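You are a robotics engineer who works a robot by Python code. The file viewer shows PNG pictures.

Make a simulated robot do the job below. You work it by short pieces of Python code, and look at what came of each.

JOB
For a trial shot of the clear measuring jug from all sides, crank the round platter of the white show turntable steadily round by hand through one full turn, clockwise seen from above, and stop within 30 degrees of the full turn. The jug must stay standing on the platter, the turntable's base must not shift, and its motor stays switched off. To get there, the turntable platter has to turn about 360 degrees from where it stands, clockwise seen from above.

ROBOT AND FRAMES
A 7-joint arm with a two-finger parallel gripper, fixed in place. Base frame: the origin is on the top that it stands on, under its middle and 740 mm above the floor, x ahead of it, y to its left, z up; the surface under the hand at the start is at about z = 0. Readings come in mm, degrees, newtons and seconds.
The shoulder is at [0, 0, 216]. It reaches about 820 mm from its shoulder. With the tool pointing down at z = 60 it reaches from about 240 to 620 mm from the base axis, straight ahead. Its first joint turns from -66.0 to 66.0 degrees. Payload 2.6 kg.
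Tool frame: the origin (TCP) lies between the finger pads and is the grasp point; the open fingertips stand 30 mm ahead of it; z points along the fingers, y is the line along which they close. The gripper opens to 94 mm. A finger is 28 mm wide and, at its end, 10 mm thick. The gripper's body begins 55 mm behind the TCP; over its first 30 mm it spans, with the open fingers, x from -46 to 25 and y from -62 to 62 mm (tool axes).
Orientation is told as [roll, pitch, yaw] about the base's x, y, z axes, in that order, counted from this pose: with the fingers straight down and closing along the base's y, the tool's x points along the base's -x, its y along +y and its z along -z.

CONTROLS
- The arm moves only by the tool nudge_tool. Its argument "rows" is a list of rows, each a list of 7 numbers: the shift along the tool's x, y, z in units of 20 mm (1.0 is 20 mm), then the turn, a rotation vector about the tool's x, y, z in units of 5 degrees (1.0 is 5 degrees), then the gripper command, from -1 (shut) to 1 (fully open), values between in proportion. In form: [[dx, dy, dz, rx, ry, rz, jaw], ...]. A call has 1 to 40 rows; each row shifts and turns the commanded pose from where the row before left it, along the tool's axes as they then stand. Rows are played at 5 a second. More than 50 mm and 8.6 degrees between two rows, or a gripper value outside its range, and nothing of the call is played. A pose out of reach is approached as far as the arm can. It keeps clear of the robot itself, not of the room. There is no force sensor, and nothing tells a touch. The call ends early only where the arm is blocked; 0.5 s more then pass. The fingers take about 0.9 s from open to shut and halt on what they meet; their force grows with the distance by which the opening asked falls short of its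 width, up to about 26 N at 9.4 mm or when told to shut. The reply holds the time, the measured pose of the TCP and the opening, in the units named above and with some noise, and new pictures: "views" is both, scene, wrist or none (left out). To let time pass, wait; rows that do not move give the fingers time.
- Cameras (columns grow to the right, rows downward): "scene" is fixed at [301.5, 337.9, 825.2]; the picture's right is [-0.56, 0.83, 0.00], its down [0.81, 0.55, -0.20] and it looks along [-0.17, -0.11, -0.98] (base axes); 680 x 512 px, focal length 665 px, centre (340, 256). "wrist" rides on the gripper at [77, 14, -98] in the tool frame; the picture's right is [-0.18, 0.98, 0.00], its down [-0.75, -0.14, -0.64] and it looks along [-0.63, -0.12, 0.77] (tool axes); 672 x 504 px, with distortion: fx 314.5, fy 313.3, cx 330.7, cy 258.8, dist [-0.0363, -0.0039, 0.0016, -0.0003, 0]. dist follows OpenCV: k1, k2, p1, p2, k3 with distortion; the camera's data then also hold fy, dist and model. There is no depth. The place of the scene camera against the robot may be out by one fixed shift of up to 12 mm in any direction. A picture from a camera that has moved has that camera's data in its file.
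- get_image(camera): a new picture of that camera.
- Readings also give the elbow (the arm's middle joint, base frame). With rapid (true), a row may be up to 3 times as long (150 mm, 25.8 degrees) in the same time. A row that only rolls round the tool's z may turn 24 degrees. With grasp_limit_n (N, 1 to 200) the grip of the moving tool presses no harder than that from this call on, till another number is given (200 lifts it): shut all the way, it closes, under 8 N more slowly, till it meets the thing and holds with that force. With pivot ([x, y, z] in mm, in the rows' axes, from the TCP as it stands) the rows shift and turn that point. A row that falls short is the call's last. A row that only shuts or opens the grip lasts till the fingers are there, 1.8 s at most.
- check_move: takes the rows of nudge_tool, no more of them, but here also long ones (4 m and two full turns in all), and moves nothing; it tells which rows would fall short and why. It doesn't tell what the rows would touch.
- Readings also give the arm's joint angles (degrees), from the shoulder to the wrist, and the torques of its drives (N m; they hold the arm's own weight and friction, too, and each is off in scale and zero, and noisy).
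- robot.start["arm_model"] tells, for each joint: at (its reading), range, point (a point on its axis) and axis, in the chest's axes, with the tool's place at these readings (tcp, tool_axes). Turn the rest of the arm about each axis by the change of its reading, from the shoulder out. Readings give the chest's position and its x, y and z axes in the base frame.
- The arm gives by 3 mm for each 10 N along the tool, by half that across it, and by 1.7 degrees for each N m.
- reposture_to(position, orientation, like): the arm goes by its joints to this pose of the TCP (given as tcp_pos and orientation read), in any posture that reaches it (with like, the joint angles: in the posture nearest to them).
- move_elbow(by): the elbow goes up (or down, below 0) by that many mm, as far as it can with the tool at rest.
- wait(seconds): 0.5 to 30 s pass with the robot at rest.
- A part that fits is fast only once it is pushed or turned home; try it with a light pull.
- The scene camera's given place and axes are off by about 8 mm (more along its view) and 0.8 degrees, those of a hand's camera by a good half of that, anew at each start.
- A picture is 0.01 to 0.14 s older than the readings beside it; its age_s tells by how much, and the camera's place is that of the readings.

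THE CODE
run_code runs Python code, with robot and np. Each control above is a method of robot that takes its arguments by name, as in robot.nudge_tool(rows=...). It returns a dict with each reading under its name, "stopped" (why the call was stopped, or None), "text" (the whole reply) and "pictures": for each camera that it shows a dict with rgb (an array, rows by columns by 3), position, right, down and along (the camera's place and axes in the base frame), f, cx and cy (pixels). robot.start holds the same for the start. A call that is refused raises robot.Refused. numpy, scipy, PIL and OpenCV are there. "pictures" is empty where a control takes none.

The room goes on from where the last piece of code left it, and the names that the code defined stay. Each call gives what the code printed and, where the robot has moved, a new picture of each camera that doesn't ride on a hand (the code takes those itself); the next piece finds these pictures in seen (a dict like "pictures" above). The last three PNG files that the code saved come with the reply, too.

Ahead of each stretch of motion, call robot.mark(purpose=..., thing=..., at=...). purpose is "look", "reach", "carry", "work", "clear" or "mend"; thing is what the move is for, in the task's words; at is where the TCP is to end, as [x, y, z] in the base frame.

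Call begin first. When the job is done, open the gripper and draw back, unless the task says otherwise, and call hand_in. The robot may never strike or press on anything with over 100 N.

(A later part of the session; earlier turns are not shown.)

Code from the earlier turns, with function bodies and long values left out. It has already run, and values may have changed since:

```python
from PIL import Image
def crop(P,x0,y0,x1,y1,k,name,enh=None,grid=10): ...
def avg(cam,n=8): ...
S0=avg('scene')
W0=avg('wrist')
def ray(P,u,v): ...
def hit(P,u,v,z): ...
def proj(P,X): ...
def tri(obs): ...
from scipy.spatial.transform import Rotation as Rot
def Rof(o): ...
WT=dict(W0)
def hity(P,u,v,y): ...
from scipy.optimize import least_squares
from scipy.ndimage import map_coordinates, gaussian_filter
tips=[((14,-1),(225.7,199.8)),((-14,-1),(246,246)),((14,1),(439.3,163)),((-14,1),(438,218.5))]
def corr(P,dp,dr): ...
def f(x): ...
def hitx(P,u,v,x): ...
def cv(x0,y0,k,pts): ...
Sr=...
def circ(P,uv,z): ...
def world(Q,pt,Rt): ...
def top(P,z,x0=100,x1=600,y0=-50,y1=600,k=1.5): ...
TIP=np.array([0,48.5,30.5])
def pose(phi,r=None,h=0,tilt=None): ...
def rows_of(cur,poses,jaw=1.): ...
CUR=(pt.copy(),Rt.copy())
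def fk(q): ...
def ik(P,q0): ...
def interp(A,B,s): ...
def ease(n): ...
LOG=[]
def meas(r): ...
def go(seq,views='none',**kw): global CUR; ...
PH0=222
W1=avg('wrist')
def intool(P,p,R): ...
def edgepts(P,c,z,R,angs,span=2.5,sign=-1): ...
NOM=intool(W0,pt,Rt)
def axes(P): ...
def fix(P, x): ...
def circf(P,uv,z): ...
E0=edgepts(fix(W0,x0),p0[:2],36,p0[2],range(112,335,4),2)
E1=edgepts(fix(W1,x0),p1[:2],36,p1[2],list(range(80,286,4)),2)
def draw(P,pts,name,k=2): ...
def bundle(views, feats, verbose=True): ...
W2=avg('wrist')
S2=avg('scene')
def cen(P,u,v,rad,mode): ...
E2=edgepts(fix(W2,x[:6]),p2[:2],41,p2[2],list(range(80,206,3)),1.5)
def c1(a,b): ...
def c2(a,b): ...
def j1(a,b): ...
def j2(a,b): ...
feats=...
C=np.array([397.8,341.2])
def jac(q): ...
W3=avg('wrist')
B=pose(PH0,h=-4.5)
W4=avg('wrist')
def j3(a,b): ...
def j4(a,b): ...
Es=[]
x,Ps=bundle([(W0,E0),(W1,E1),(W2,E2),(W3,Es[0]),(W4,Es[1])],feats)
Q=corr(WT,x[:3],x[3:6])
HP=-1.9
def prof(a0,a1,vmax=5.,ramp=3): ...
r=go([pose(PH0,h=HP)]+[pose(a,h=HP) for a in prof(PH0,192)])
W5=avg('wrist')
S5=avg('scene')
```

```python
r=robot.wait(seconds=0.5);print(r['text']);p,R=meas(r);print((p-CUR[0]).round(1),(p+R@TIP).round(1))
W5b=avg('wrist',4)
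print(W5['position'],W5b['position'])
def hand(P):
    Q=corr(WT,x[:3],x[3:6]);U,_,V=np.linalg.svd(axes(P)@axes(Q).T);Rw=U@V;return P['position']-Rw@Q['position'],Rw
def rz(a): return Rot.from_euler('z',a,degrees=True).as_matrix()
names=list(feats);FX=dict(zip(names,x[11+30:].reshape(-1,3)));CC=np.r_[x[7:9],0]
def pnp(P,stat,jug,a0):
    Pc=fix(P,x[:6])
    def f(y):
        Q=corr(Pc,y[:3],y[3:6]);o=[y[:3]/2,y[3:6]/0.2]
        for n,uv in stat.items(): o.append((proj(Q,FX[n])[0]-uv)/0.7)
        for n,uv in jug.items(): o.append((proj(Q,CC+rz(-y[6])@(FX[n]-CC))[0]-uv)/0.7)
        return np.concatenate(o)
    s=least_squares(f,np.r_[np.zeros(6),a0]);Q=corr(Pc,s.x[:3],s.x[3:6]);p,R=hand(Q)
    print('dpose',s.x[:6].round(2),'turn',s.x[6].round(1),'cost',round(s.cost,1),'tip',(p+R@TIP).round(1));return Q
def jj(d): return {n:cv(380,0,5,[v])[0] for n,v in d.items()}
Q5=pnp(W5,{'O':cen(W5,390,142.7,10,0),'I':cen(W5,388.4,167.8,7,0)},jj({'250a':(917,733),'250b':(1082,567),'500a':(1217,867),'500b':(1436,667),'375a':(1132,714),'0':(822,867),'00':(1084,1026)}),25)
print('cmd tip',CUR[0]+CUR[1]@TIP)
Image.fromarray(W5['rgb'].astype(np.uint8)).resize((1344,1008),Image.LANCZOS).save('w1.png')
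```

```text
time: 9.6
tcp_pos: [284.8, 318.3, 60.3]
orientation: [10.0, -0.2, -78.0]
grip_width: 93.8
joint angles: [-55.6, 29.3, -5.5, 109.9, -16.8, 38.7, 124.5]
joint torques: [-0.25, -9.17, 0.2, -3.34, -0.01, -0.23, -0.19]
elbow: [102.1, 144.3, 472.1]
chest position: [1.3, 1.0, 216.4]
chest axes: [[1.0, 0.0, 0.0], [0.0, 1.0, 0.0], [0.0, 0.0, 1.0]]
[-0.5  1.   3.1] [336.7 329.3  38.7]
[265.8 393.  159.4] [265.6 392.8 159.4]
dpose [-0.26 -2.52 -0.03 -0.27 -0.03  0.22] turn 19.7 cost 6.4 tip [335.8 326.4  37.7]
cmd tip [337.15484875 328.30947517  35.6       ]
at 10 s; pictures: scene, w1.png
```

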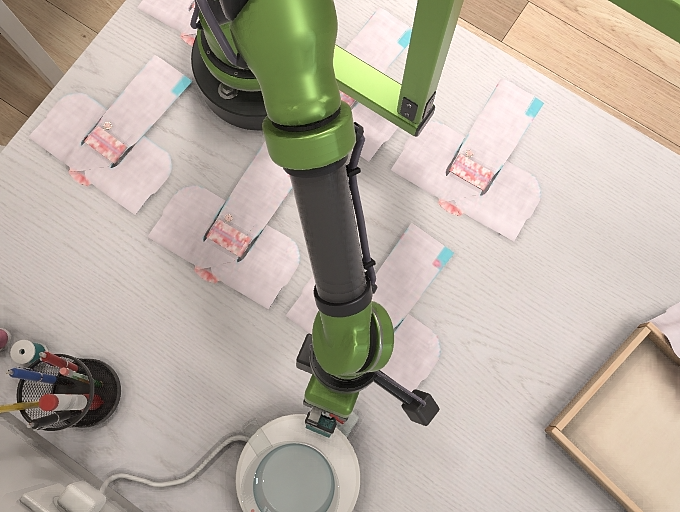

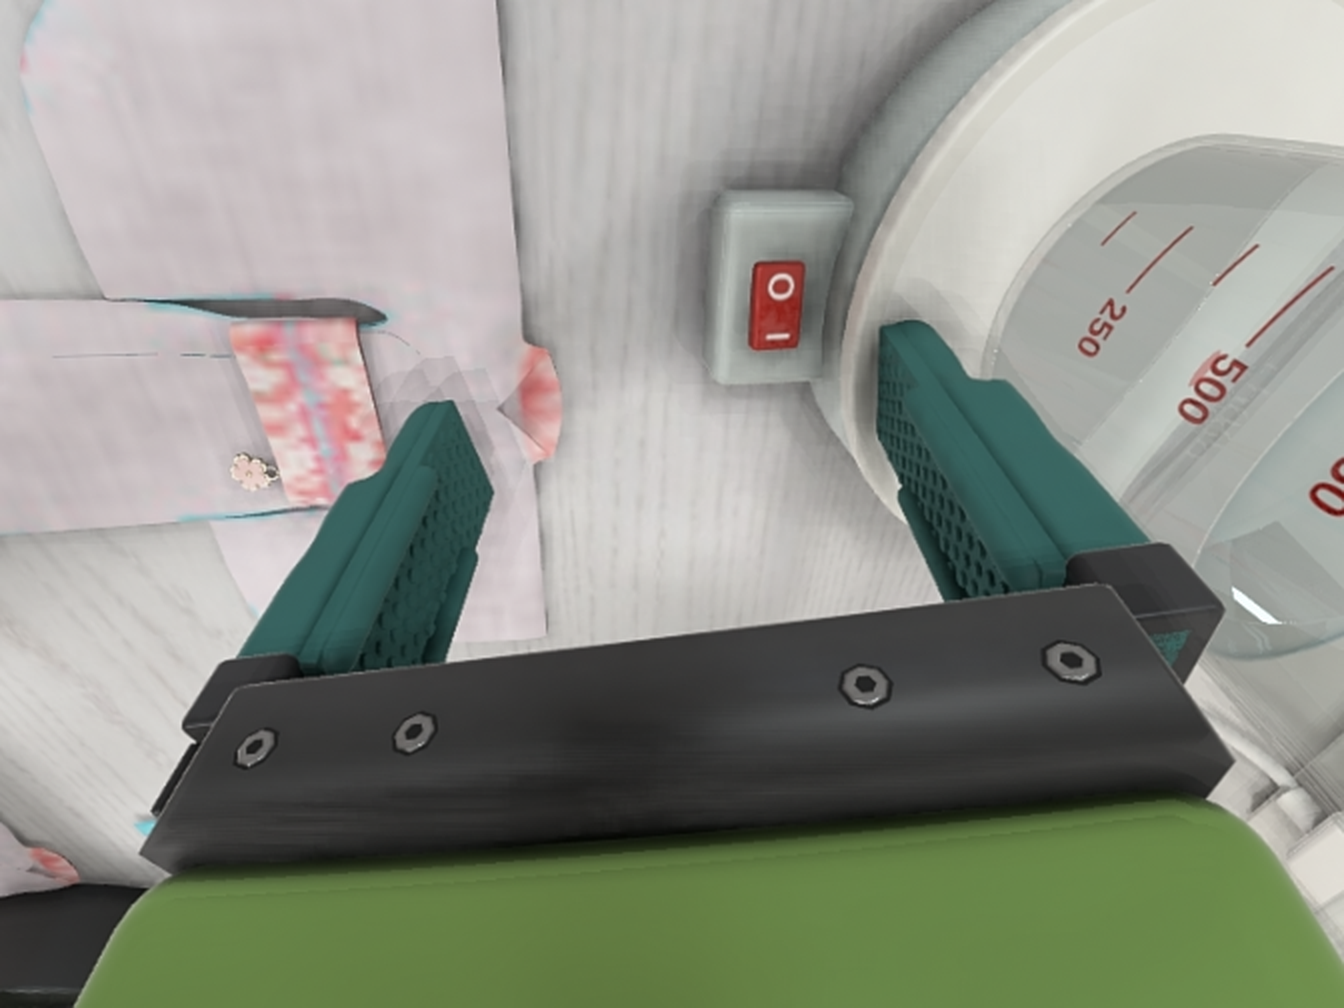

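```python
for (cp,cR),rr in LOG+[(CUR,r)]:
    p,R=fk(rr['joint angles']);m=meas(rr)
    print('fk-cmd',(p-cp).round(1),Rot.from_matrix(R@cR.T).as_rotvec(degrees=True).round(2),'meas-cmd',(m[0]-cp).round(1),'tq',rr['joint torques'])
for P,((cp,cR),rr) in zip((W1,W2,W3,W4,W5),LOG):
    Q=intool(P,cp,cR);print((cR@(Q['position']-[77,14,-98])).round(1),Rot.from_matrix(cR@axes(Q)@axes(NOM).T@cR.T).as_rotvec(degrees=True).round(2))
print(robot.check_move(rows=[[0,0,0,0,0,0,1]]))
Image.fromarray(np.hstack([np.array(crop(P,405,130,505,250,7,'t.png',(60,250))) for P in (W4,W5)])).save('b.png')
```

```text
fk-cmd [0.4 2.  1.4] [-0.06  0.01  0.23] meas-cmd [1.3 1.7 2.4] tq [-0.41, -7.81, 0.2, -3.94, -0.01, -0.24, -0.13]
fk-cmd [ 0.3 -0.7 -0.3] [-0.05  0.05  0.18] meas-cmd [ 0.9 -0.1  0.2] tq [-0.04, -8.26, 0.52, -3.29, 0.14, -0.32, -0.21]
fk-cmd [0.6 0.2 1. ] [-0.01 -0.01  0.15] meas-cmd [ 0.7 -0.4  0.9] tq [-0.19, -8.22, 0.49, -3.27, 0.11, -0.28, -0.14]
fk-cmd [-0.2  1.   1.7] [ 0.15 -0.23  0.19] meas-cmd [0.2 0.6 0.3] tq [-0.73, -7.56, 0.56, -1.99, 0.14, -0.02, -0.16]
fk-cmd [-0.1 -0.   2. ] [-0.21 -0.04 -0.13] meas-cmd [-0.5  1.1  3.1] tq [-0.53, -8.77, -0.08, -3.58, 0.05, -0.21, -0.18]
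fk-cmd [0.  0.2 2.8] [-0.15 -0.1  -0.03] meas-cmd [-0.5  1.   3.1] tq [-0.25, -9.17, 0.2, -3.34, -0.01, -0.23, -0.19]
[0.3 2.5 3.8] [-0.03  0.06  0.04]
[1.4 0.4 0.7] [-0.01  0.01 -0.03]
[0.3 2.  1.2] [-0.02 -0.03  0.01]
[-0.1  0.8  2.5] [ 0.2  -0.26  0.04]
[-0.3  1.1  3.2] [-0.15 -0.04 -0.14]
{'stopped': None, 'text': 'every row is in reach', 'every row is in reach': '', 'pictures': {}}
at 10 s; pictures: scene, t.png, b.png
```

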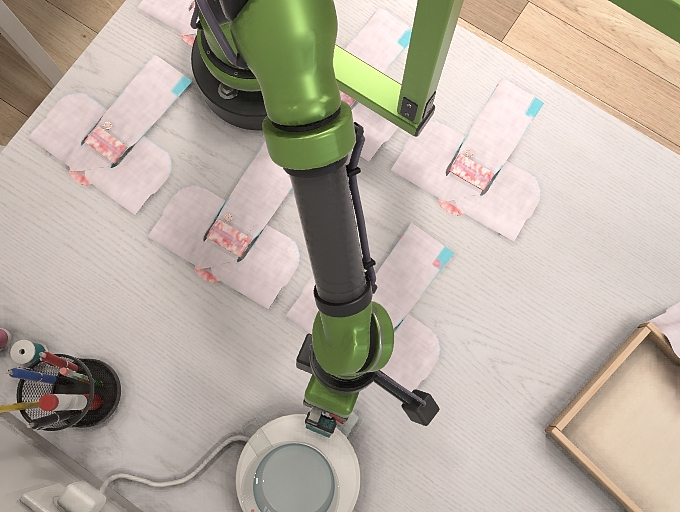

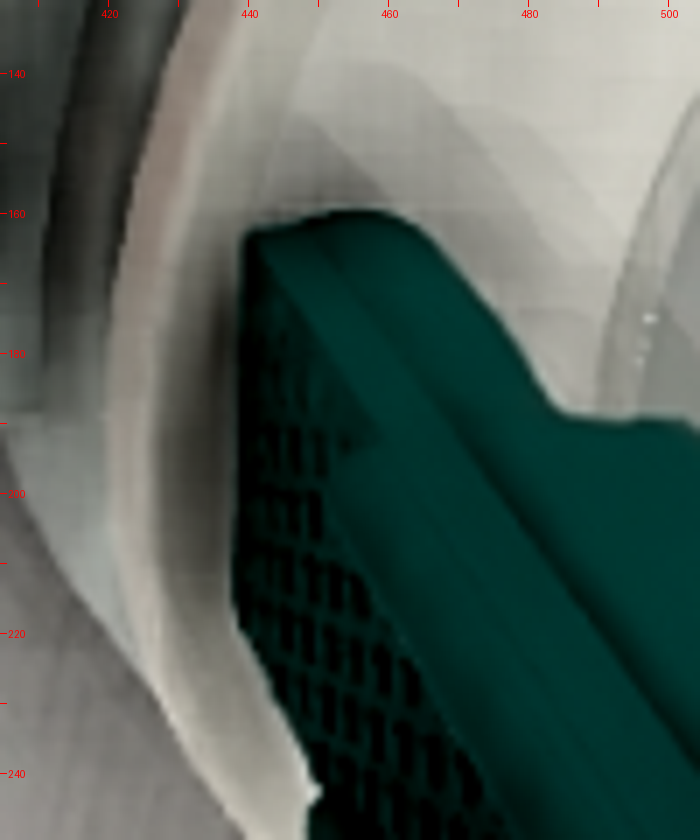

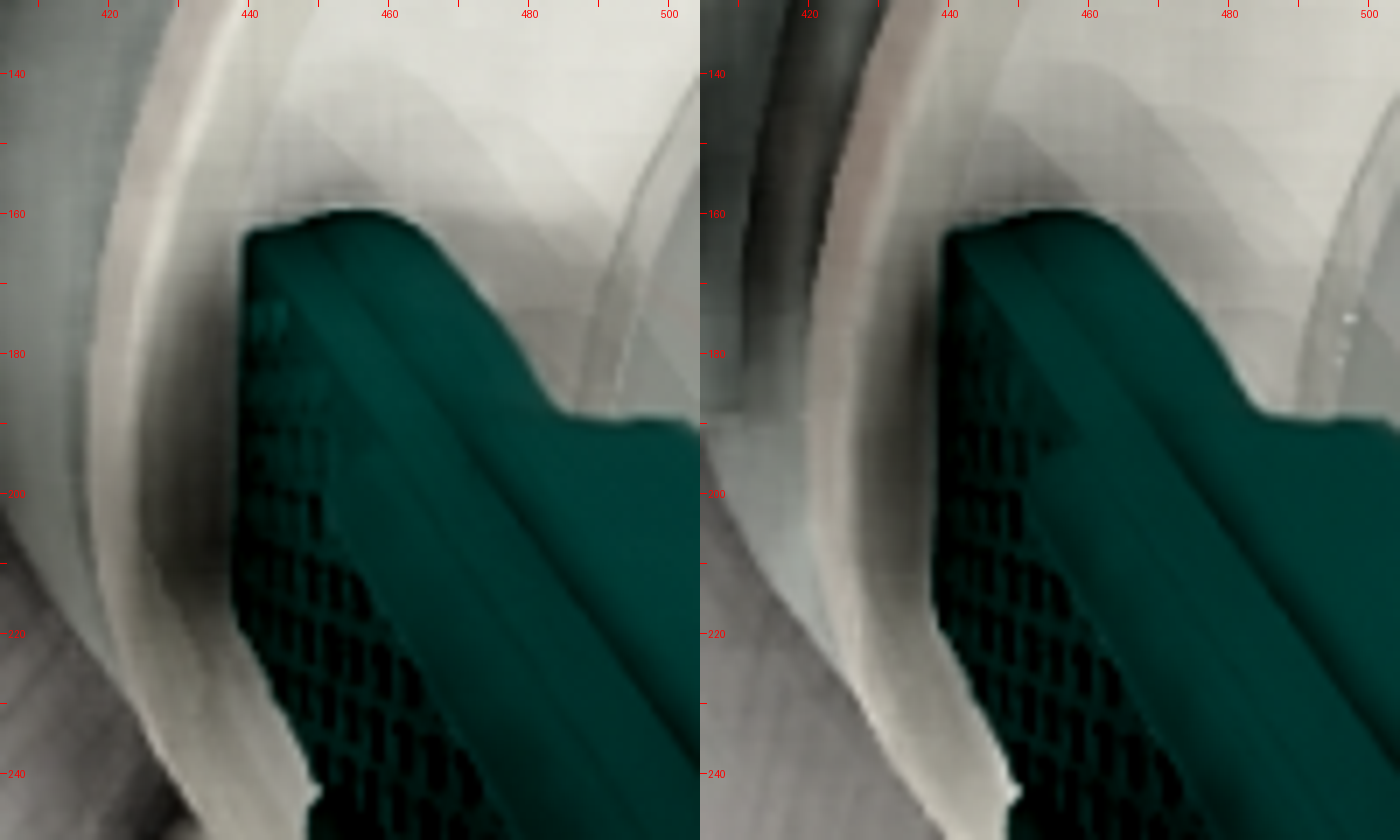

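```python
HP=-4.0;RC=61.5
r=go([pose(192,h=HP)]+[pose(a,h=HP) for a in prof(192,132)])
W6=avg('wrist');S6=avg('scene')
crop(W6,380,0,672,270,5,'a.png',(60,250))
Image.fromarray(W6['rgb'].astype(np.uint8)).resize((1344,1008),Image.LANCZOS).save('w1.png')
def pair(A,B,name):
    import io
    ims=[]
    for P in (A,B):
        crop(P,200,385,380,512,4,'/tmp/t.png',(90,230));ims.append(np.array(Image.open('/tmp/t.png')))
    Image.fromarray(np.hstack(ims)).save(name)
pair(S0,S6,'b.png')
```

```text
t 13.1 stop None err [0.8 1.7 3.6] rot [-0.28  0.01  0.3 ] tip [357.6 388.6  37.3] w 93.8 
 q [-63.3, 52.3, -11.7, 68.0, -21.5, 74.1, 173.2] 
 tq [0.17, -9.23, -0.44, -2.26, 0.15, -0.01, -0.1]
at 13 s; pictures: scene, w1.png, t.png, b.png
```

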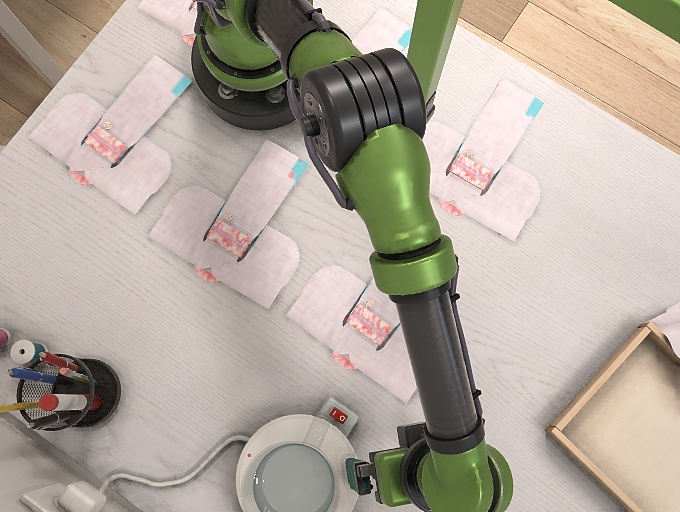

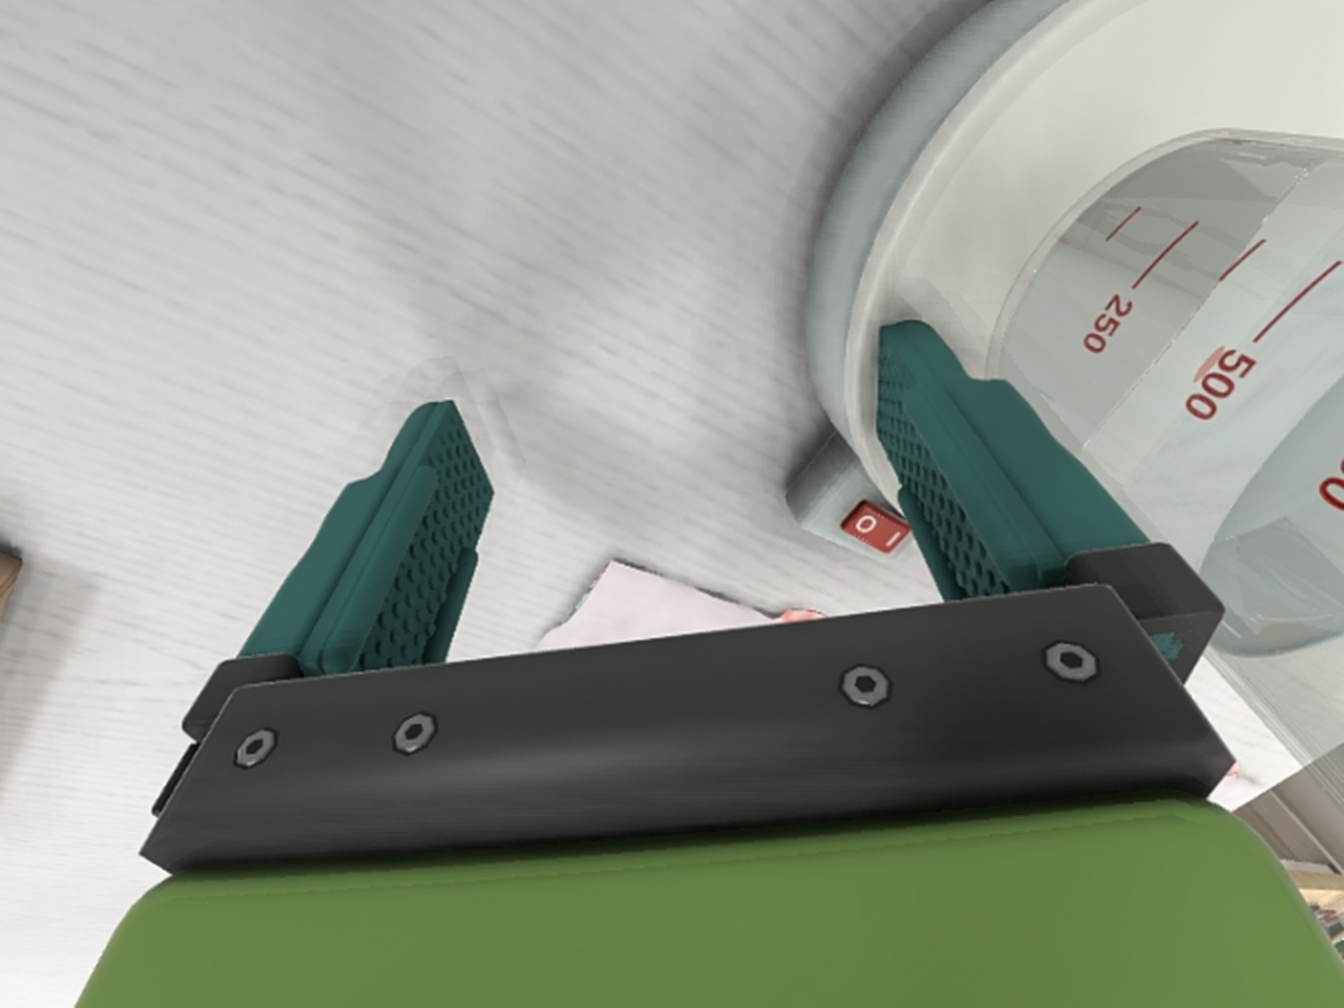

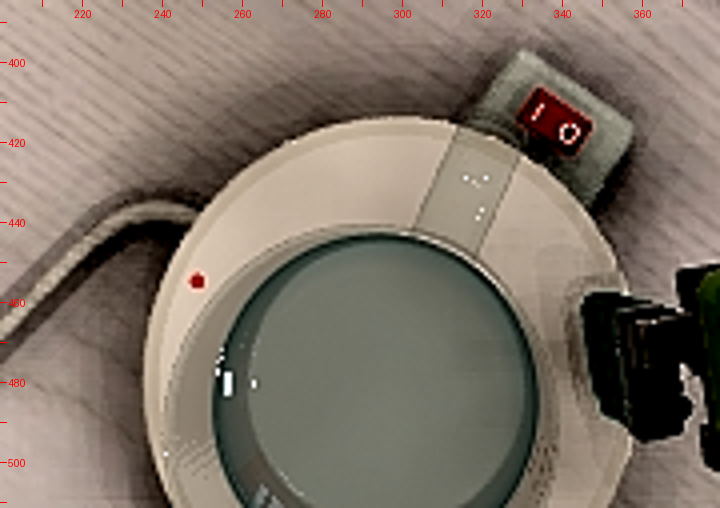

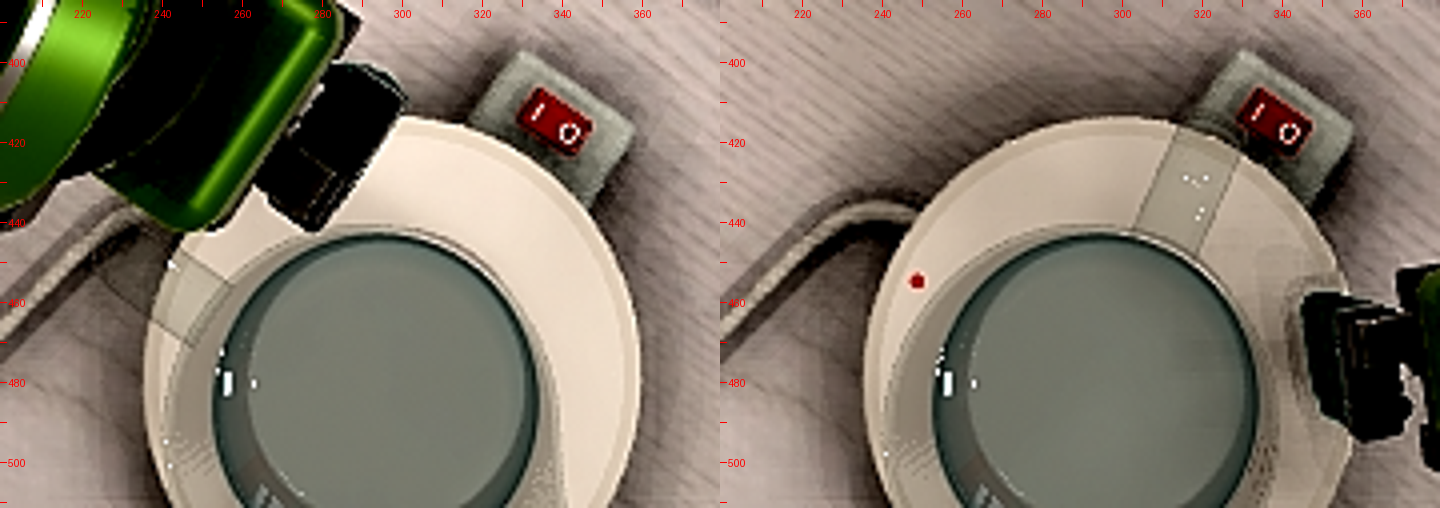

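```python
def redc(P,u,v,rad):
    a=P['rgb'];y,xx=np.mgrid[:a.shape[0],:a.shape[1]];m=(xx-u)**2+(y-v)**2<rad**2
    w=np.clip(a[...,0]-a[...,1]-30,0,None)*m
    return np.array([(w*xx).sum()/w.sum(),(w*y).sum()/w.sum()])
SC=circf(S0,Sr,38);print(SC)
def sang(P,u,v,z=38): X=hit(P,u,v,z)[:2]-SC[:2];return np.degrees(np.arctan2(X[1],X[0]))%360,np.hypot(*X)
d5=redc(S5,252,510,5);d6=redc(S6,249,455,5);print(sang(S5,*d5),sang(S6,*d6))
print('switch',redc(S0,338.5,415,14),redc(S6,338.5,415,14),cen(S0,341.6,417.7,3.5,0),cen(S6,341.6,417.7,3.5,0))
def rimS(P,angs): return circ(P,edgepts(P,SC[:2],38,SC[2],angs,3),38)
A=list(range(200,216,2))+list(range(280,320,2))+list(range(96,108,2))
print('handle dir',[np.degrees(np.arctan2(*(hit(P,*b,150)-hit(P,*a,150))[1::-1]))%360 for P,a,b in ((S0,(257,455),(243,446)),(S0,(247,470.5),(234,462)),(S6,(303.3,441),(313.7,416)),(S6,(319,447.5),(329,422.5)))])
Q6=pnp(W6,{'O':cen(W6,433,261.8,6,0),'I':(448.2,270.2)},{'250a':(566.3,143.8),'250b':(598.2,110.8),'500a':(627,170),'500b':(669.8,130.5),'375a':(610.2,139.5),'0':(547.3,171.2),'00':(600,203.2)},80)
print('cmd tip',CUR[0]+CUR[1]@TIP)
def sm(t): t=np.clip(t,0,1);return t*t*(3-2*t)
def ret(a0,a1,rout,aout,ain,hup=12):
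    seq=[pose(a0,h=1.0),pose(a0+1,r=RC+3,h=7)]
    for a in prof(a0+1,a1,vmax=8.,ramp=3):
        k=min(sm((a-a0+4)/(aout-a0+4)),sm((a1-a)/(a1-ain)))
        seq.append(pose(a,r=RC+(rout-RC)*k,h=4+(hup-4)*sm((a1-a)/20)))
    return seq
seq=ret(132,274,102,162,222)
rw=np.array(rows_of(CUR,seq));print(len(rw),np.linalg.norm(rw[:,:3],axis=1).max()*20,np.linalg.norm(rw[:,3:6],axis=1).max()*5)
print(robot.check_move(rows=rw.tolist())['text'])
# clearance of the hand's inner side to the handle and jug
def handpts():
    L=[]
    for (x0_,x1_,y,z0,z1) in ((-14,14,58.5,2,31),(-14,14,63.5,-42,2),(-32,16,65.5,-85,-42),(-46,25,55,-130,-55)):
        L+=[(a,y,b) for a in np.linspace(x0_,x1_,8) for b in np.linspace(z0,z1,10)]
    return np.array(L)
HPTS=handpts()
def clear(P,ha):
    X=P[0]+HPTS@P[1].T-np.r_[C,0];Y=X@rz(ha)
    dz=np.clip(X[:,2]-157,0,None)
    dh=np.sqrt(np.clip(Y[:,0]-81,0,None)**2+np.clip(-Y[:,0],0,None)**2+np.clip(abs(Y[:,1])-10,0,None)**2+dz**2).min()
    dj=np.hypot(np.hypot(X[:,0],X[:,1])-(41+8*(X[:,2]-38)/117),dz).min()
    ds=np.linalg.norm(Y-[-60,0,152],axis=1).min()
    return round(dh),round(dj),round(ds)
print([clear(P,190) for P in seq])
```

```text
[406.32307171 350.4353987   70.5342769 ]
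(np.float64(339.2910543754683), np.float64(61.995926509132524)) (np.float64(280.5345091199713), np.float64(60.80337648340721))
switch [337.75854932 414.51377456] [337.87206299 414.53138712] (np.float64(341.74), np.float64(417.81)) (np.float64(341.8), np.float64(417.79))
handle dir [np.float64(272.5089416093686), np.float64(272.24292394838506), np.float64(191.0810600982554), np.float64(191.62184360246187)]
dpose [-4.73 -0.76 -0.96 -0.46  0.41  0.24] turn 79.3 cost 23.0 tip [351.3 388.   38.4]
cmd tip [356.64846771 386.90340677  33.5       ]
23 23.266091124295407 7.833333333333375
every row is in reach
[(22, 9, 101), (23, 11, 103), (22, 11, 104), (22, 17, 111), (22, 28, 125), (22, 41, 142), (22, 48, 153), (15, 48, 156), (11, 48, 159), (10, 48, 160), (11, 48, 160), (11, 48, 160), (12, 48, 158), (19, 48, 155), (29, 48, 151), (38, 45, 143), (43, 38, 131), (44, 30, 117), (42, 21, 102), (40, 13, 89), (39, 9, 80), (39, 8, 76), (40, 8, 74)]
at 13 s; pictures: scene
```

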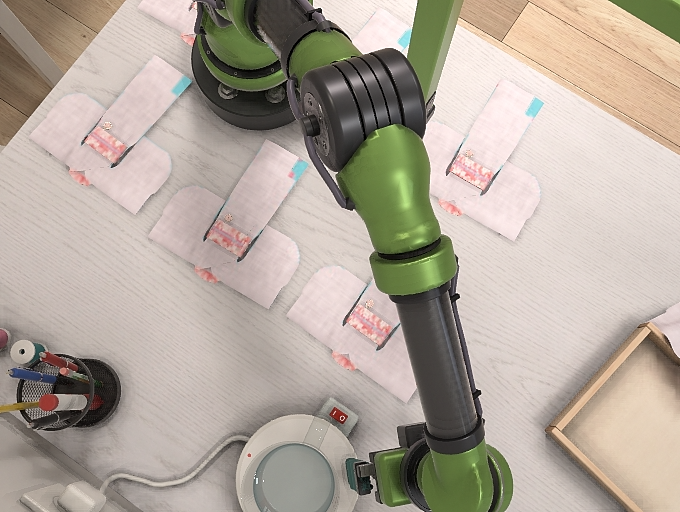

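```python
crop(W6,380,0,672,290,5,'a.png',(90,230))
def rim_auto(P,guess_uv,angs,z=38):
    Pc=fix(P,x[:6]);pp=circf(Pc,guess_uv,z)
    out=[]
    g=gaussian_filter(P['rgb'].mean(2),0.8)
    for a in angs:
        rs=np.linspace(pp[2]-1.5,pp[2]+1.5,41);e=np.array([np.cos(np.radians(a)),np.sin(np.radians(a))])
        uv=proj(Pc,np.c_[pp[:2]+rs[:,None]*e,np.full(len(rs),z)])
        if uv.min()<2 or uv[:,0].max()>669 or uv[:,1].max()>135: continue
        d=-np.gradient(map_coordinates(g,[uv[:,1],uv[:,0]],order=3));i=d.argmax()
        if 2<i<38: out.append(uv[i])
    return np.array(out)
crop(W5,380,0,672,290,5,'b.png',(90,230))
```

```text
at 13 s; pictures: a.png, b.png
```

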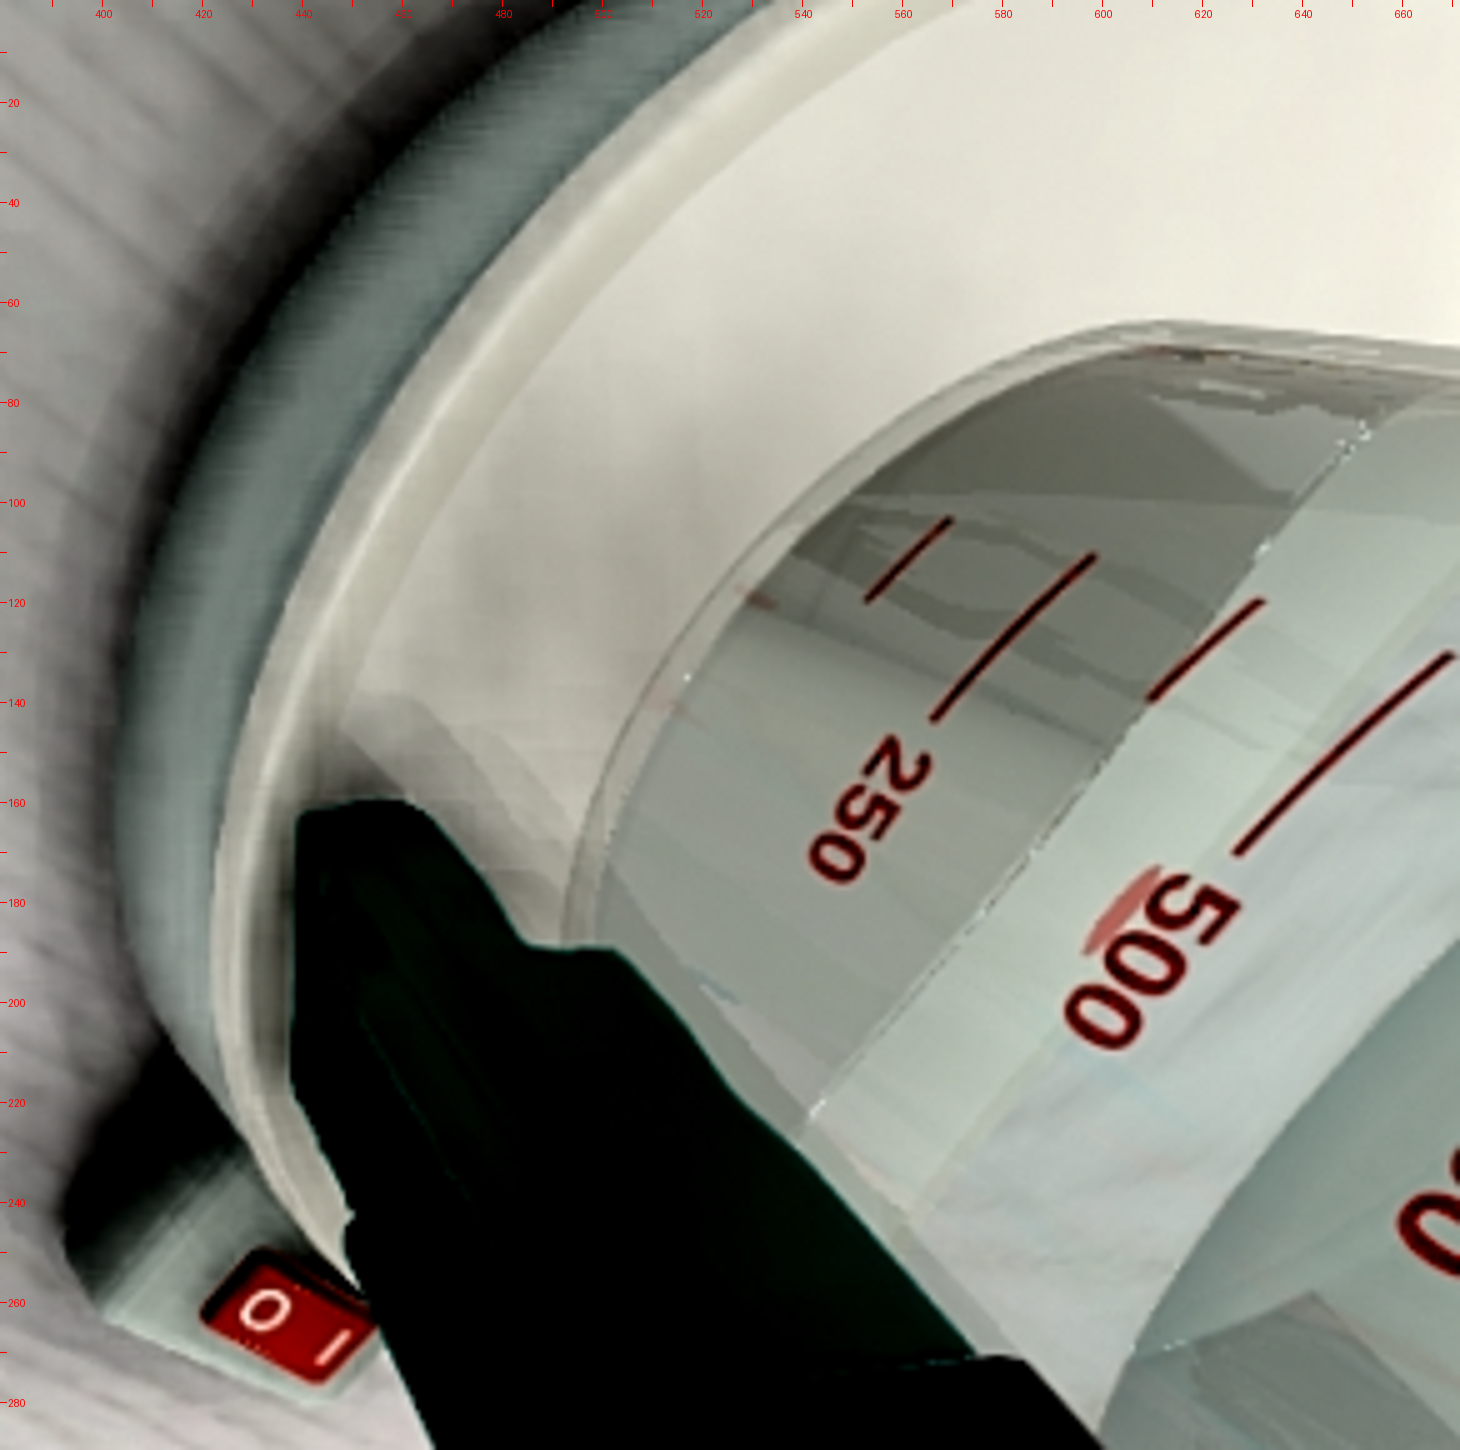

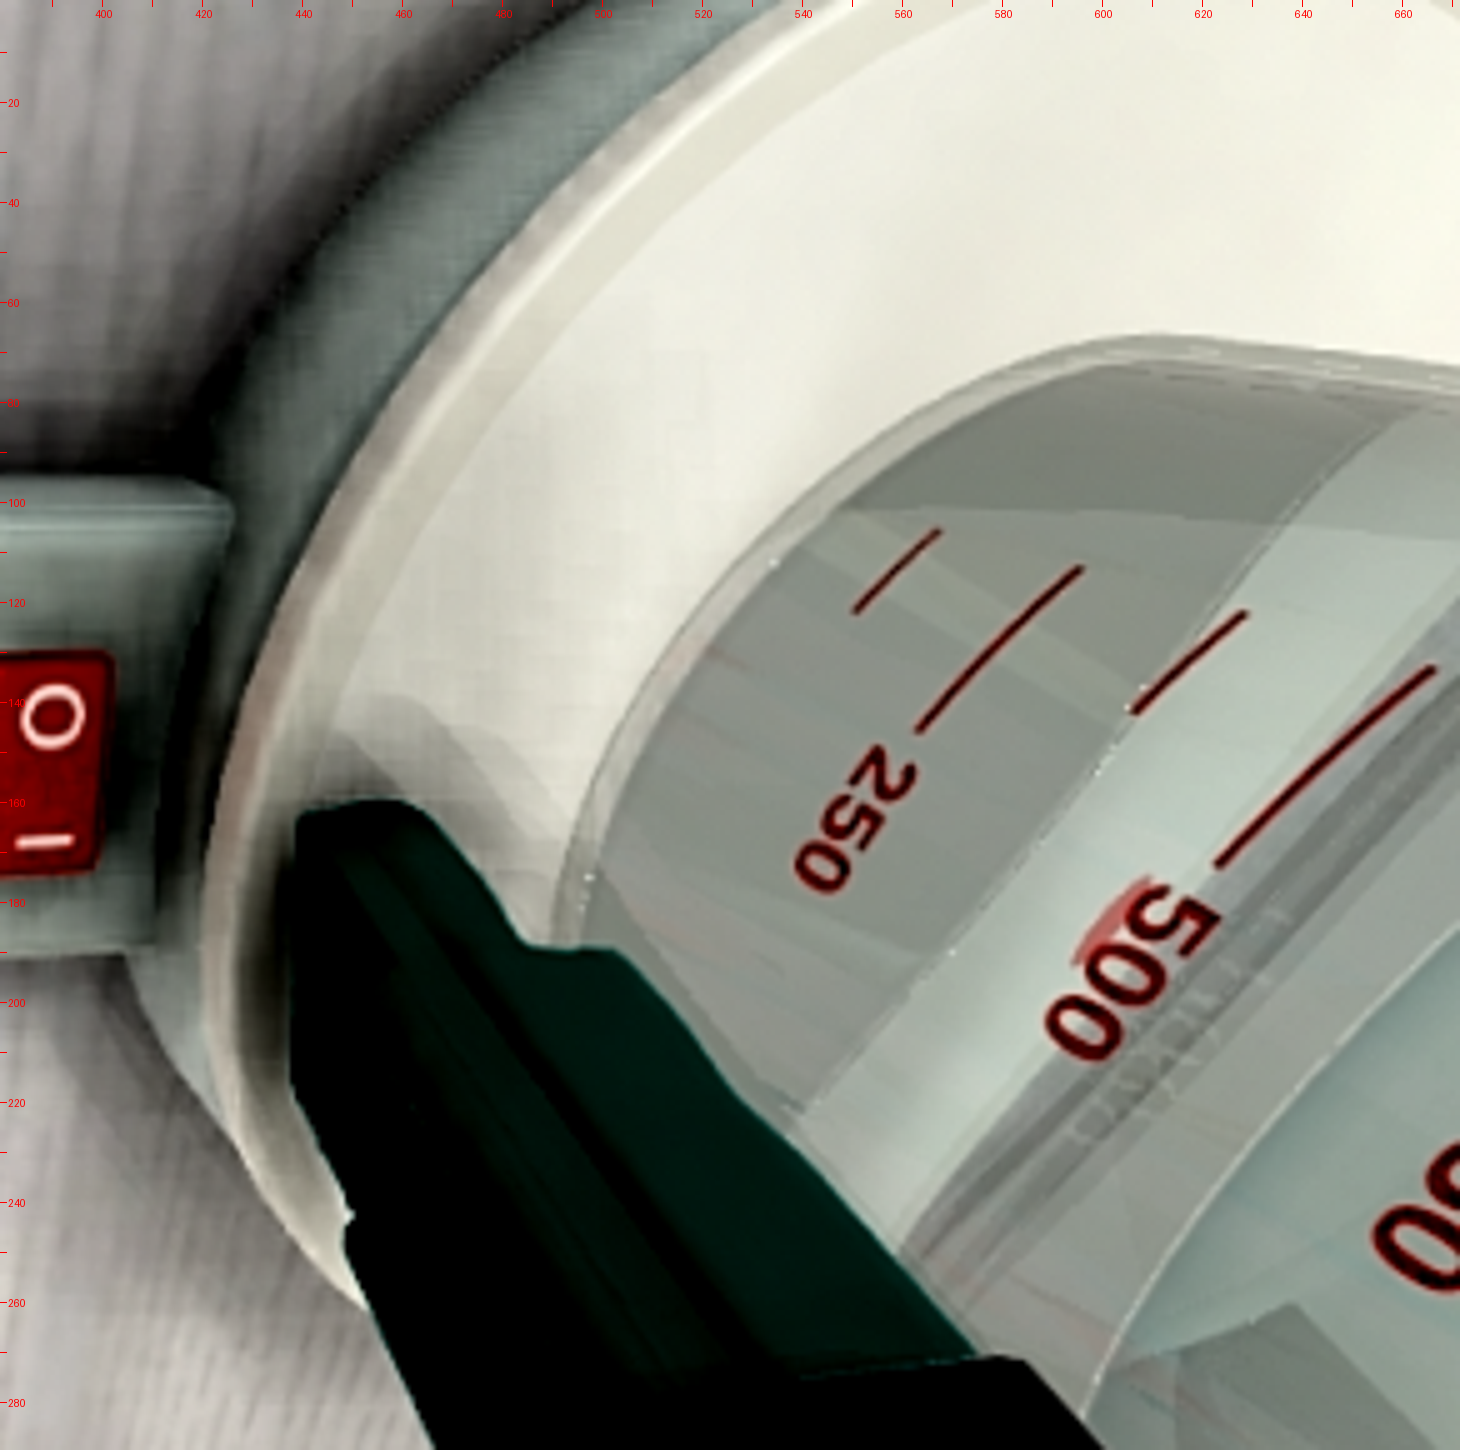

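```python
G4=cv(380,0,5,[(930,10),(760,95),(620,205),(480,365),(390,505),(320,680),(1440,30)])
def rim2(P,G):
    g=gaussian_filter(P['rgb'].mean(2),0.9);co=np.polyfit(G[:,1],G[:,0],4);out=[]
    for v in np.arange(5,132,9.):
        u=np.polyval(co,v);s=np.polyval(np.polyder(co),v);n=np.array([1,-s])/np.hypot(1,s)
        ts=np.linspace(-4,4,81);uv=np.array([u,v])+ts[:,None]*n
        d=np.gradient(map_coordinates(g,[uv[:,1],uv[:,0]],order=3,mode='nearest'));i=d.argmax()
        if 4<i<76: out.append(uv[i])
    return np.array(out)
G={2:[(810,5),(680,85),(560,185),(440,330),(345,480),(280,630)],3:[(900,10),(740,90),(600,200),(470,350),(380,490),(310,660)],4:[(930,10),(760,95),(620,205),(480,365),(390,505),(320,680)],
5:[(960,8),(790,105),(650,225),(520,375),(420,530),(345,680)],6:[(965,8),(800,110),(660,230),(530,380),(430,530),(350,685)]}
WS=[W0,W1,W2,W3,W4,W5,W6];EE=[E0,E1]+[rim2(WS[i],cv(380,0,5,G[i])) for i in range(2,7)];EE[2]=np.vstack([EE[2],E2]);print([len(e) for e in EE])
F2={k:list(v) for k,v in feats.items()}
F2['O']+=[(5,*cen(W5,390,142.7,10,0)),(6,432.5,261.5)];F2['I']+=[(5,*cen(W5,388.4,167.8,7,0)),(6,446.1,269)]
for i,d in ((5,{'250a':(917,733),'250b':(1082,567),'500a':(1217,867),'500b':(1436,667),'375a':(1132,714),'0':(822,867),'00':(1084,1026)}),(6,{'250a':(933,721),'250b':(1096,555),'500a':(1236,855),'500b':(1452,654),'375a':(1149,702),'0':(837,857),'00':(1103,1016)})):
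    for n,uv in jj(d).items(): F2[n].append((i,*uv))
JUG={'l1000','250a','250b','500a','500b','375a','0','00'}
names=list(F2);nv=7
def cams(y): return [corr(fix(P,y[:6]),y[15+6*i:18+6*i],y[18+6*i:21+6*i]) for i,P in enumerate(WS)]
def f(y):
    Q=corr(WT,y[:3],y[3:6]);res=[np.concatenate([(proj(Q,[a,s*y[6],30])[0]-uv)/0.8 for (a,s),uv in tips]),y[:3]/3,y[3:6]/0.4,[(y[6]-48)/2]]
    Pz=cams(y);c=np.r_[y[7:9],0];ang=[0,0,0,y[11],y[12],y[13],y[14]];res.append(y[11:13]/1.0)
    for i,E in enumerate(EE):
        res+=[y[15+6*i:18+6*i]/0.9,y[18+6*i:21+6*i]/0.1]
        X=np.array([hit(Pz[i],u,v,y[9]) for u,v in E])[:,:2];res.append((np.hypot(*(X-y[7:9]).T)-y[10])/0.3)
    for j,n in enumerate(names):
        X=y[15+6*nv+3*j:18+6*nv+3*j]
        for i,u,v in F2[n]: res.append((proj(Pz[i],c+rz(-ang[i])@(X-c) if n in JUG else X)[0]-[u,v])/0.4)
    return np.concatenate(res)
s_=least_squares(f,np.r_[x[:11],0,0,20,79.5,np.zeros(42),np.concatenate([FX[n] for n in names])]);y=s_.x
sd=np.sqrt(np.diag(np.linalg.inv(s_.jac.T@s_.jac)))
print(y[:15].round(2),sd[7:11].round(2),s_.cost);print(y[15:57].reshape(-1,6).round(2));print(dict(zip(names,y[57:].reshape(-1,3).round(1).tolist())))
Q=corr(WT,y[:3],y[3:6])
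for i,P in list(enumerate(cams(y)))[1:]:
    U,_,V=np.linalg.svd(axes(P)@axes(Q).T);Rw=U@V;pw=P['position']-Rw@Q['position'];cp,cR=LOG[i-1][0];t=pw+Rw@TIP;m=meas(LOG[i-1][1])
    print('tip cam',t.round(1),'cmd',(cp+cR@TIP).round(1),'meas',(m[0]+m[1]@TIP).round(1),'r',np.hypot(*(t[:2]-y[7:9])).round(1))
```

```text
[56, 39, 20, 2, 1, 15, 15]
[-8.5000e-01 -3.8500e+00  2.5400e+00 -4.0000e-01 -2.8000e-01 -1.2000e-01
  4.7940e+01  3.9907e+02  3.4146e+02  3.8050e+01  6.6000e+01 -3.9000e-01
  2.1000e-01  2.1310e+01  8.0850e+01] [0.62 0.55 1.14 0.28] 97.58589555310073
[[-1.33  0.05  0.45  0.07  0.01 -0.02]
 [ 0.49  0.45 -0.84 -0.06  0.01  0.08]
 [-0.29  0.05  0.52 -0.04  0.01  0.1 ]
 [ 1.1  -0.65  0.44  0.01 -0.03 -0.12]
 [ 0.43  0.39 -0.33  0.05  0.   -0.12]
 [ 0.43 -0.26  0.4  -0.02 -0.03  0.1 ]
 [-0.82 -0.03 -0.64  0.01 -0.02 -0.03]]
{'O': [316.2, 346.1, 21.4], 'I': [316.1, 335.1, 23.5], 'l1000': [351.6, 344.9, 134.7], 'dress': [259.1, 196.3, 0.6], 'dress2': [253.8, 219.0, 1.1], 'slit': [224.2, 284.9, -1.4], 'obi': [217.5, 284.9, 0.7], 'neck': [248.5, 310.2, -1.1], 'collar': [262.3, 293.4, -2.7], 'slit2': [231.4, 128.6, 1.3], 'flower': [191.3, 84.9, 1.7], '250a': [355.9, 344.0, 68.0], '250b': [359.1, 356.8, 67.8], '500a': [354.3, 344.2, 91.9], '500b': [357.5, 357.5, 91.8], '375a': [355.8, 349.7, 80.2], '0': [356.5, 334.0, 68.1], '00': [355.1, 333.8, 91.9]}
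tip cam [345.5 294.9 107.2] cmd [346.  292.2 106. ] meas [347.1 294.  108.3] r 71.0
tip cam [351.1 297.6  49.5] cmd [351.2 297.3  50. ] meas [352.  297.3  50.1] r 65.0
tip cam [352.1 300.7  39.6] cmd [351.7 299.7  39.5] meas [352.3 299.4  40.3] r 62.2
tip cam [351.5 301.1  37.4] cmd [351.7 299.7  36.5] meas [351.9 300.5  37. ] r 62.4
tip cam [336.3 329.1  37.8] cmd [337.2 328.3  35.6] meas [336.7 329.3  38.7] r 64.0
tip cam [355.7 389.7  37.8] cmd [356.6 386.9  33.5] meas [357.6 388.6  37.3] r 64.9
at 13 s; pictures: none, as the robot has not moved
```

```python
first=pose(132,h=2.0)
C=np.array([399.3,340.5]);RC=62.
seq=ret(132,274,106,164,220);seq[0]=first
print([clear(P,191) for P in seq])
ck=robot.check_move(rows=rows_of(CUR,seq))['text'];print(ck)
assert ck=='every row is in reach'
robot.mark(purpose='reach',thing='turntable platter',at=[float(v) for v in pose(274)[0]])
r=go(seq)
W7=avg('wrist');S7=avg('scene')
Image.fromarray(W7['rgb'].astype(np.uint8)).resize((1344,1008),Image.LANCZOS).save('w1.png')
pair(S6,S7,'b.png')
```

```text
[(24, 10, 102), (25, 12, 103), (24, 12, 104), (24, 17, 111), (24, 28, 125), (24, 42, 143), (26, 51, 156), (19, 52, 160), (15, 52, 162), (15, 52, 164), (15, 52, 164), (14, 52, 164), (16, 52, 162), (21, 52, 159), (30, 52, 155), (38, 48, 146), (43, 40, 133), (44, 31, 119), (42, 21, 104), (40, 14, 90), (39, 10, 81), (40, 9, 77), (40, 9, 76)]
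every row is in reach
t 18.2 stop None err [ 0.7  0.6 -0.1] rot [0.1  0.01 0.2 ] tip [404.1 279.3  41.5] w 93.8 
 q [2.5, 42.5, 38.3, 96.2, -36.1, 53.7, 23.4] 
 tq [-0.47, -9.44, 3.3, -3.49, 0.26, 0.01, -0.21]
at 18 s; pictures: scene, w1.png, t.png, b.png
```

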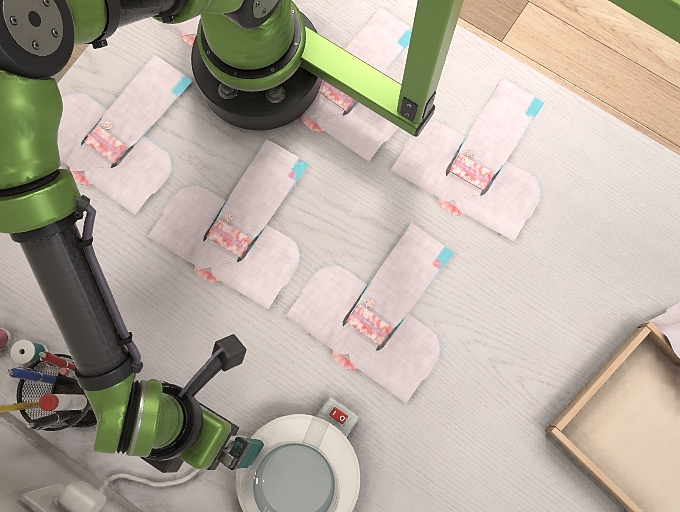

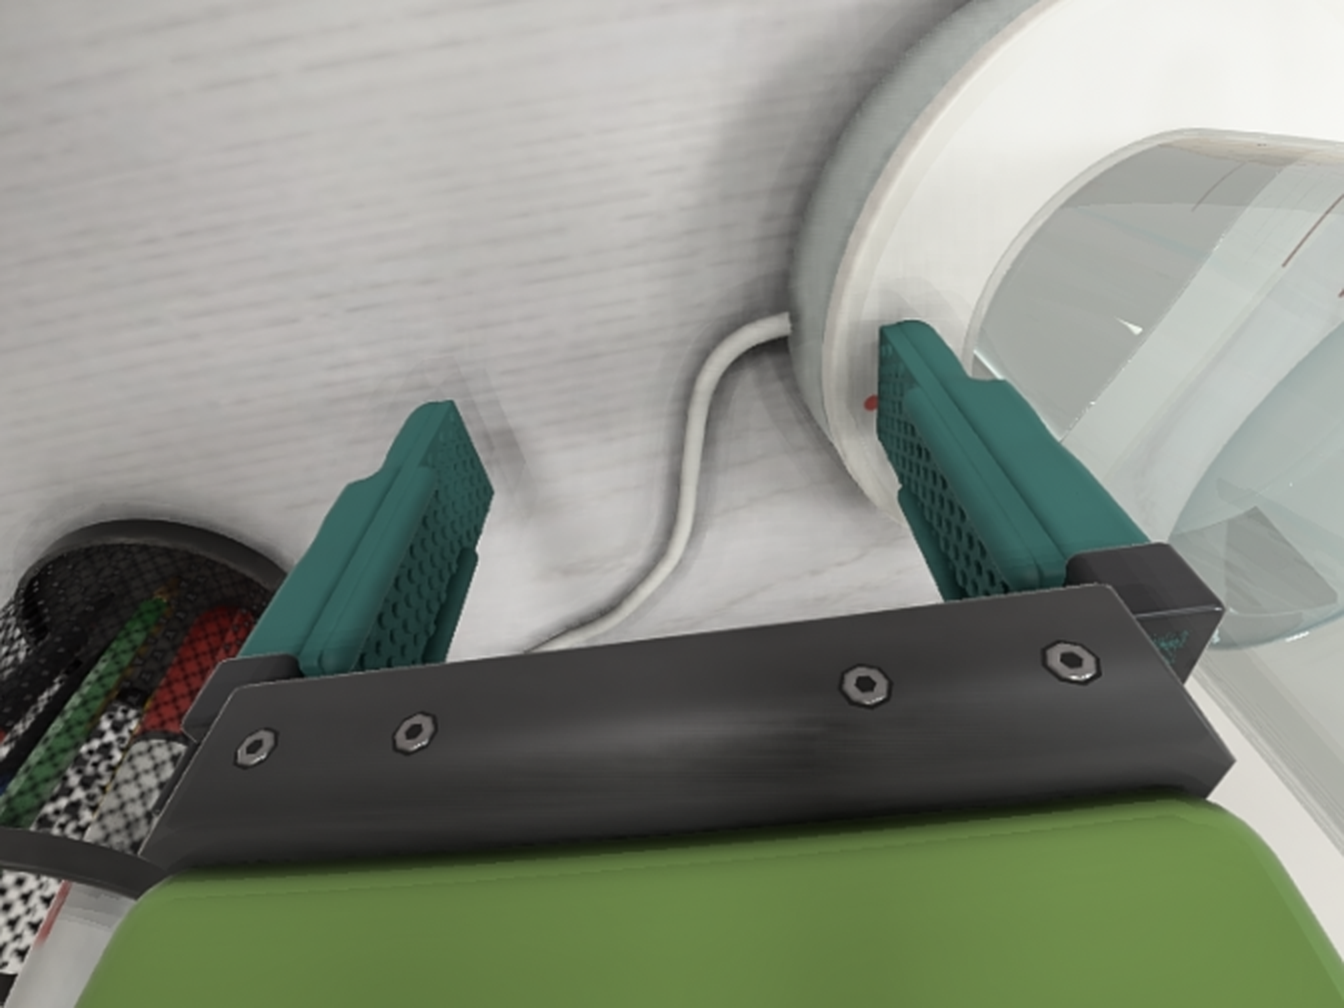

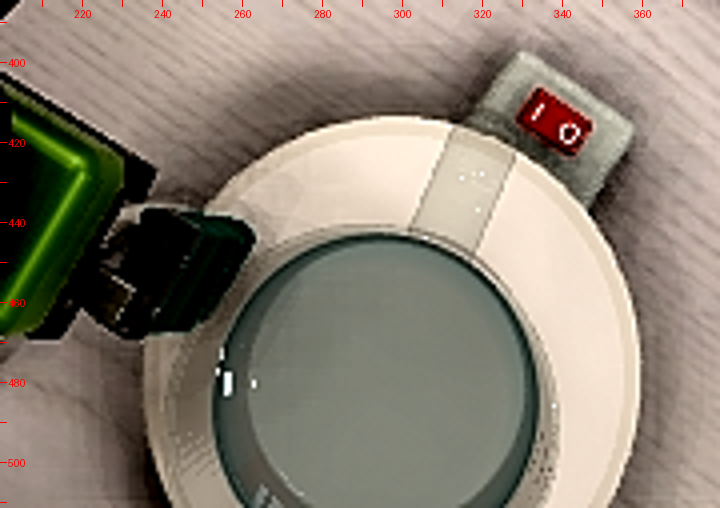

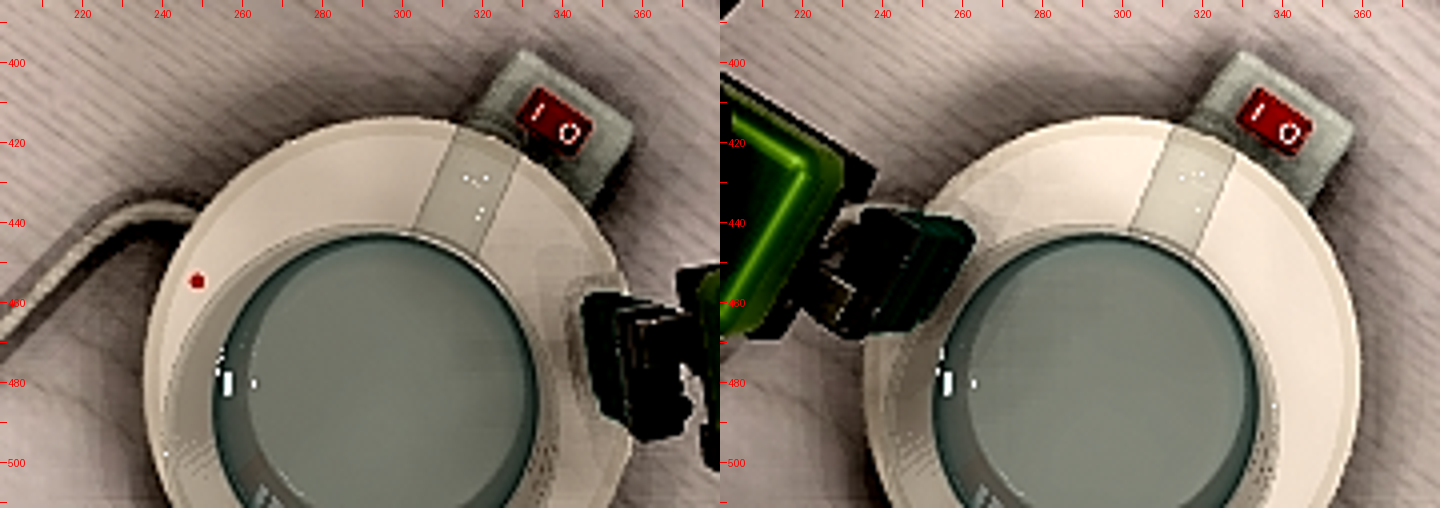

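```python
HP=-3.8
seq=[pose(274,h=0.5),pose(274,h=-3),pose(274,h=HP)]+[pose(a,h=HP) for a in prof(274,133)]
ck=robot.check_move(rows=rows_of(CUR,seq))['text'];print(len(seq),ck)
assert ck=='every row is in reach'
robot.mark(purpose='work',thing='turntable platter',at=[float(v) for v in seq[-1][0]])
r=go(seq)
W8=avg('wrist');S8=avg('scene')
Image.fromarray(W8['rgb'].astype(np.uint8)).resize((1344,1008),Image.LANCZOS).save('w1.png')
pair(S7,S8,'b.png')
print('switch',cen(S0,341.6,417.7,3.5,0),cen(S8,341.6,417.7,3.5,0))
```

```text
35 every row is in reach
t 25.3 stop None err [0.6 1.5 3.3] rot [-0.66 -0.62  0.3 ] tip [358.  387.2  37.8] w 93.8 
 q [-63.4, 51.6, -11.4, 69.5, -22.2, 72.8, 173.4] 
 tq [-1.12, -8.43, 1.45, -2.94, 0.88, 0.02, -0.25]
switch (np.float64(341.74), np.float64(417.81)) (np.float64(341.84), np.float64(417.77))
at 25 s; pictures: scene, w1.png, t.png, b.png
```

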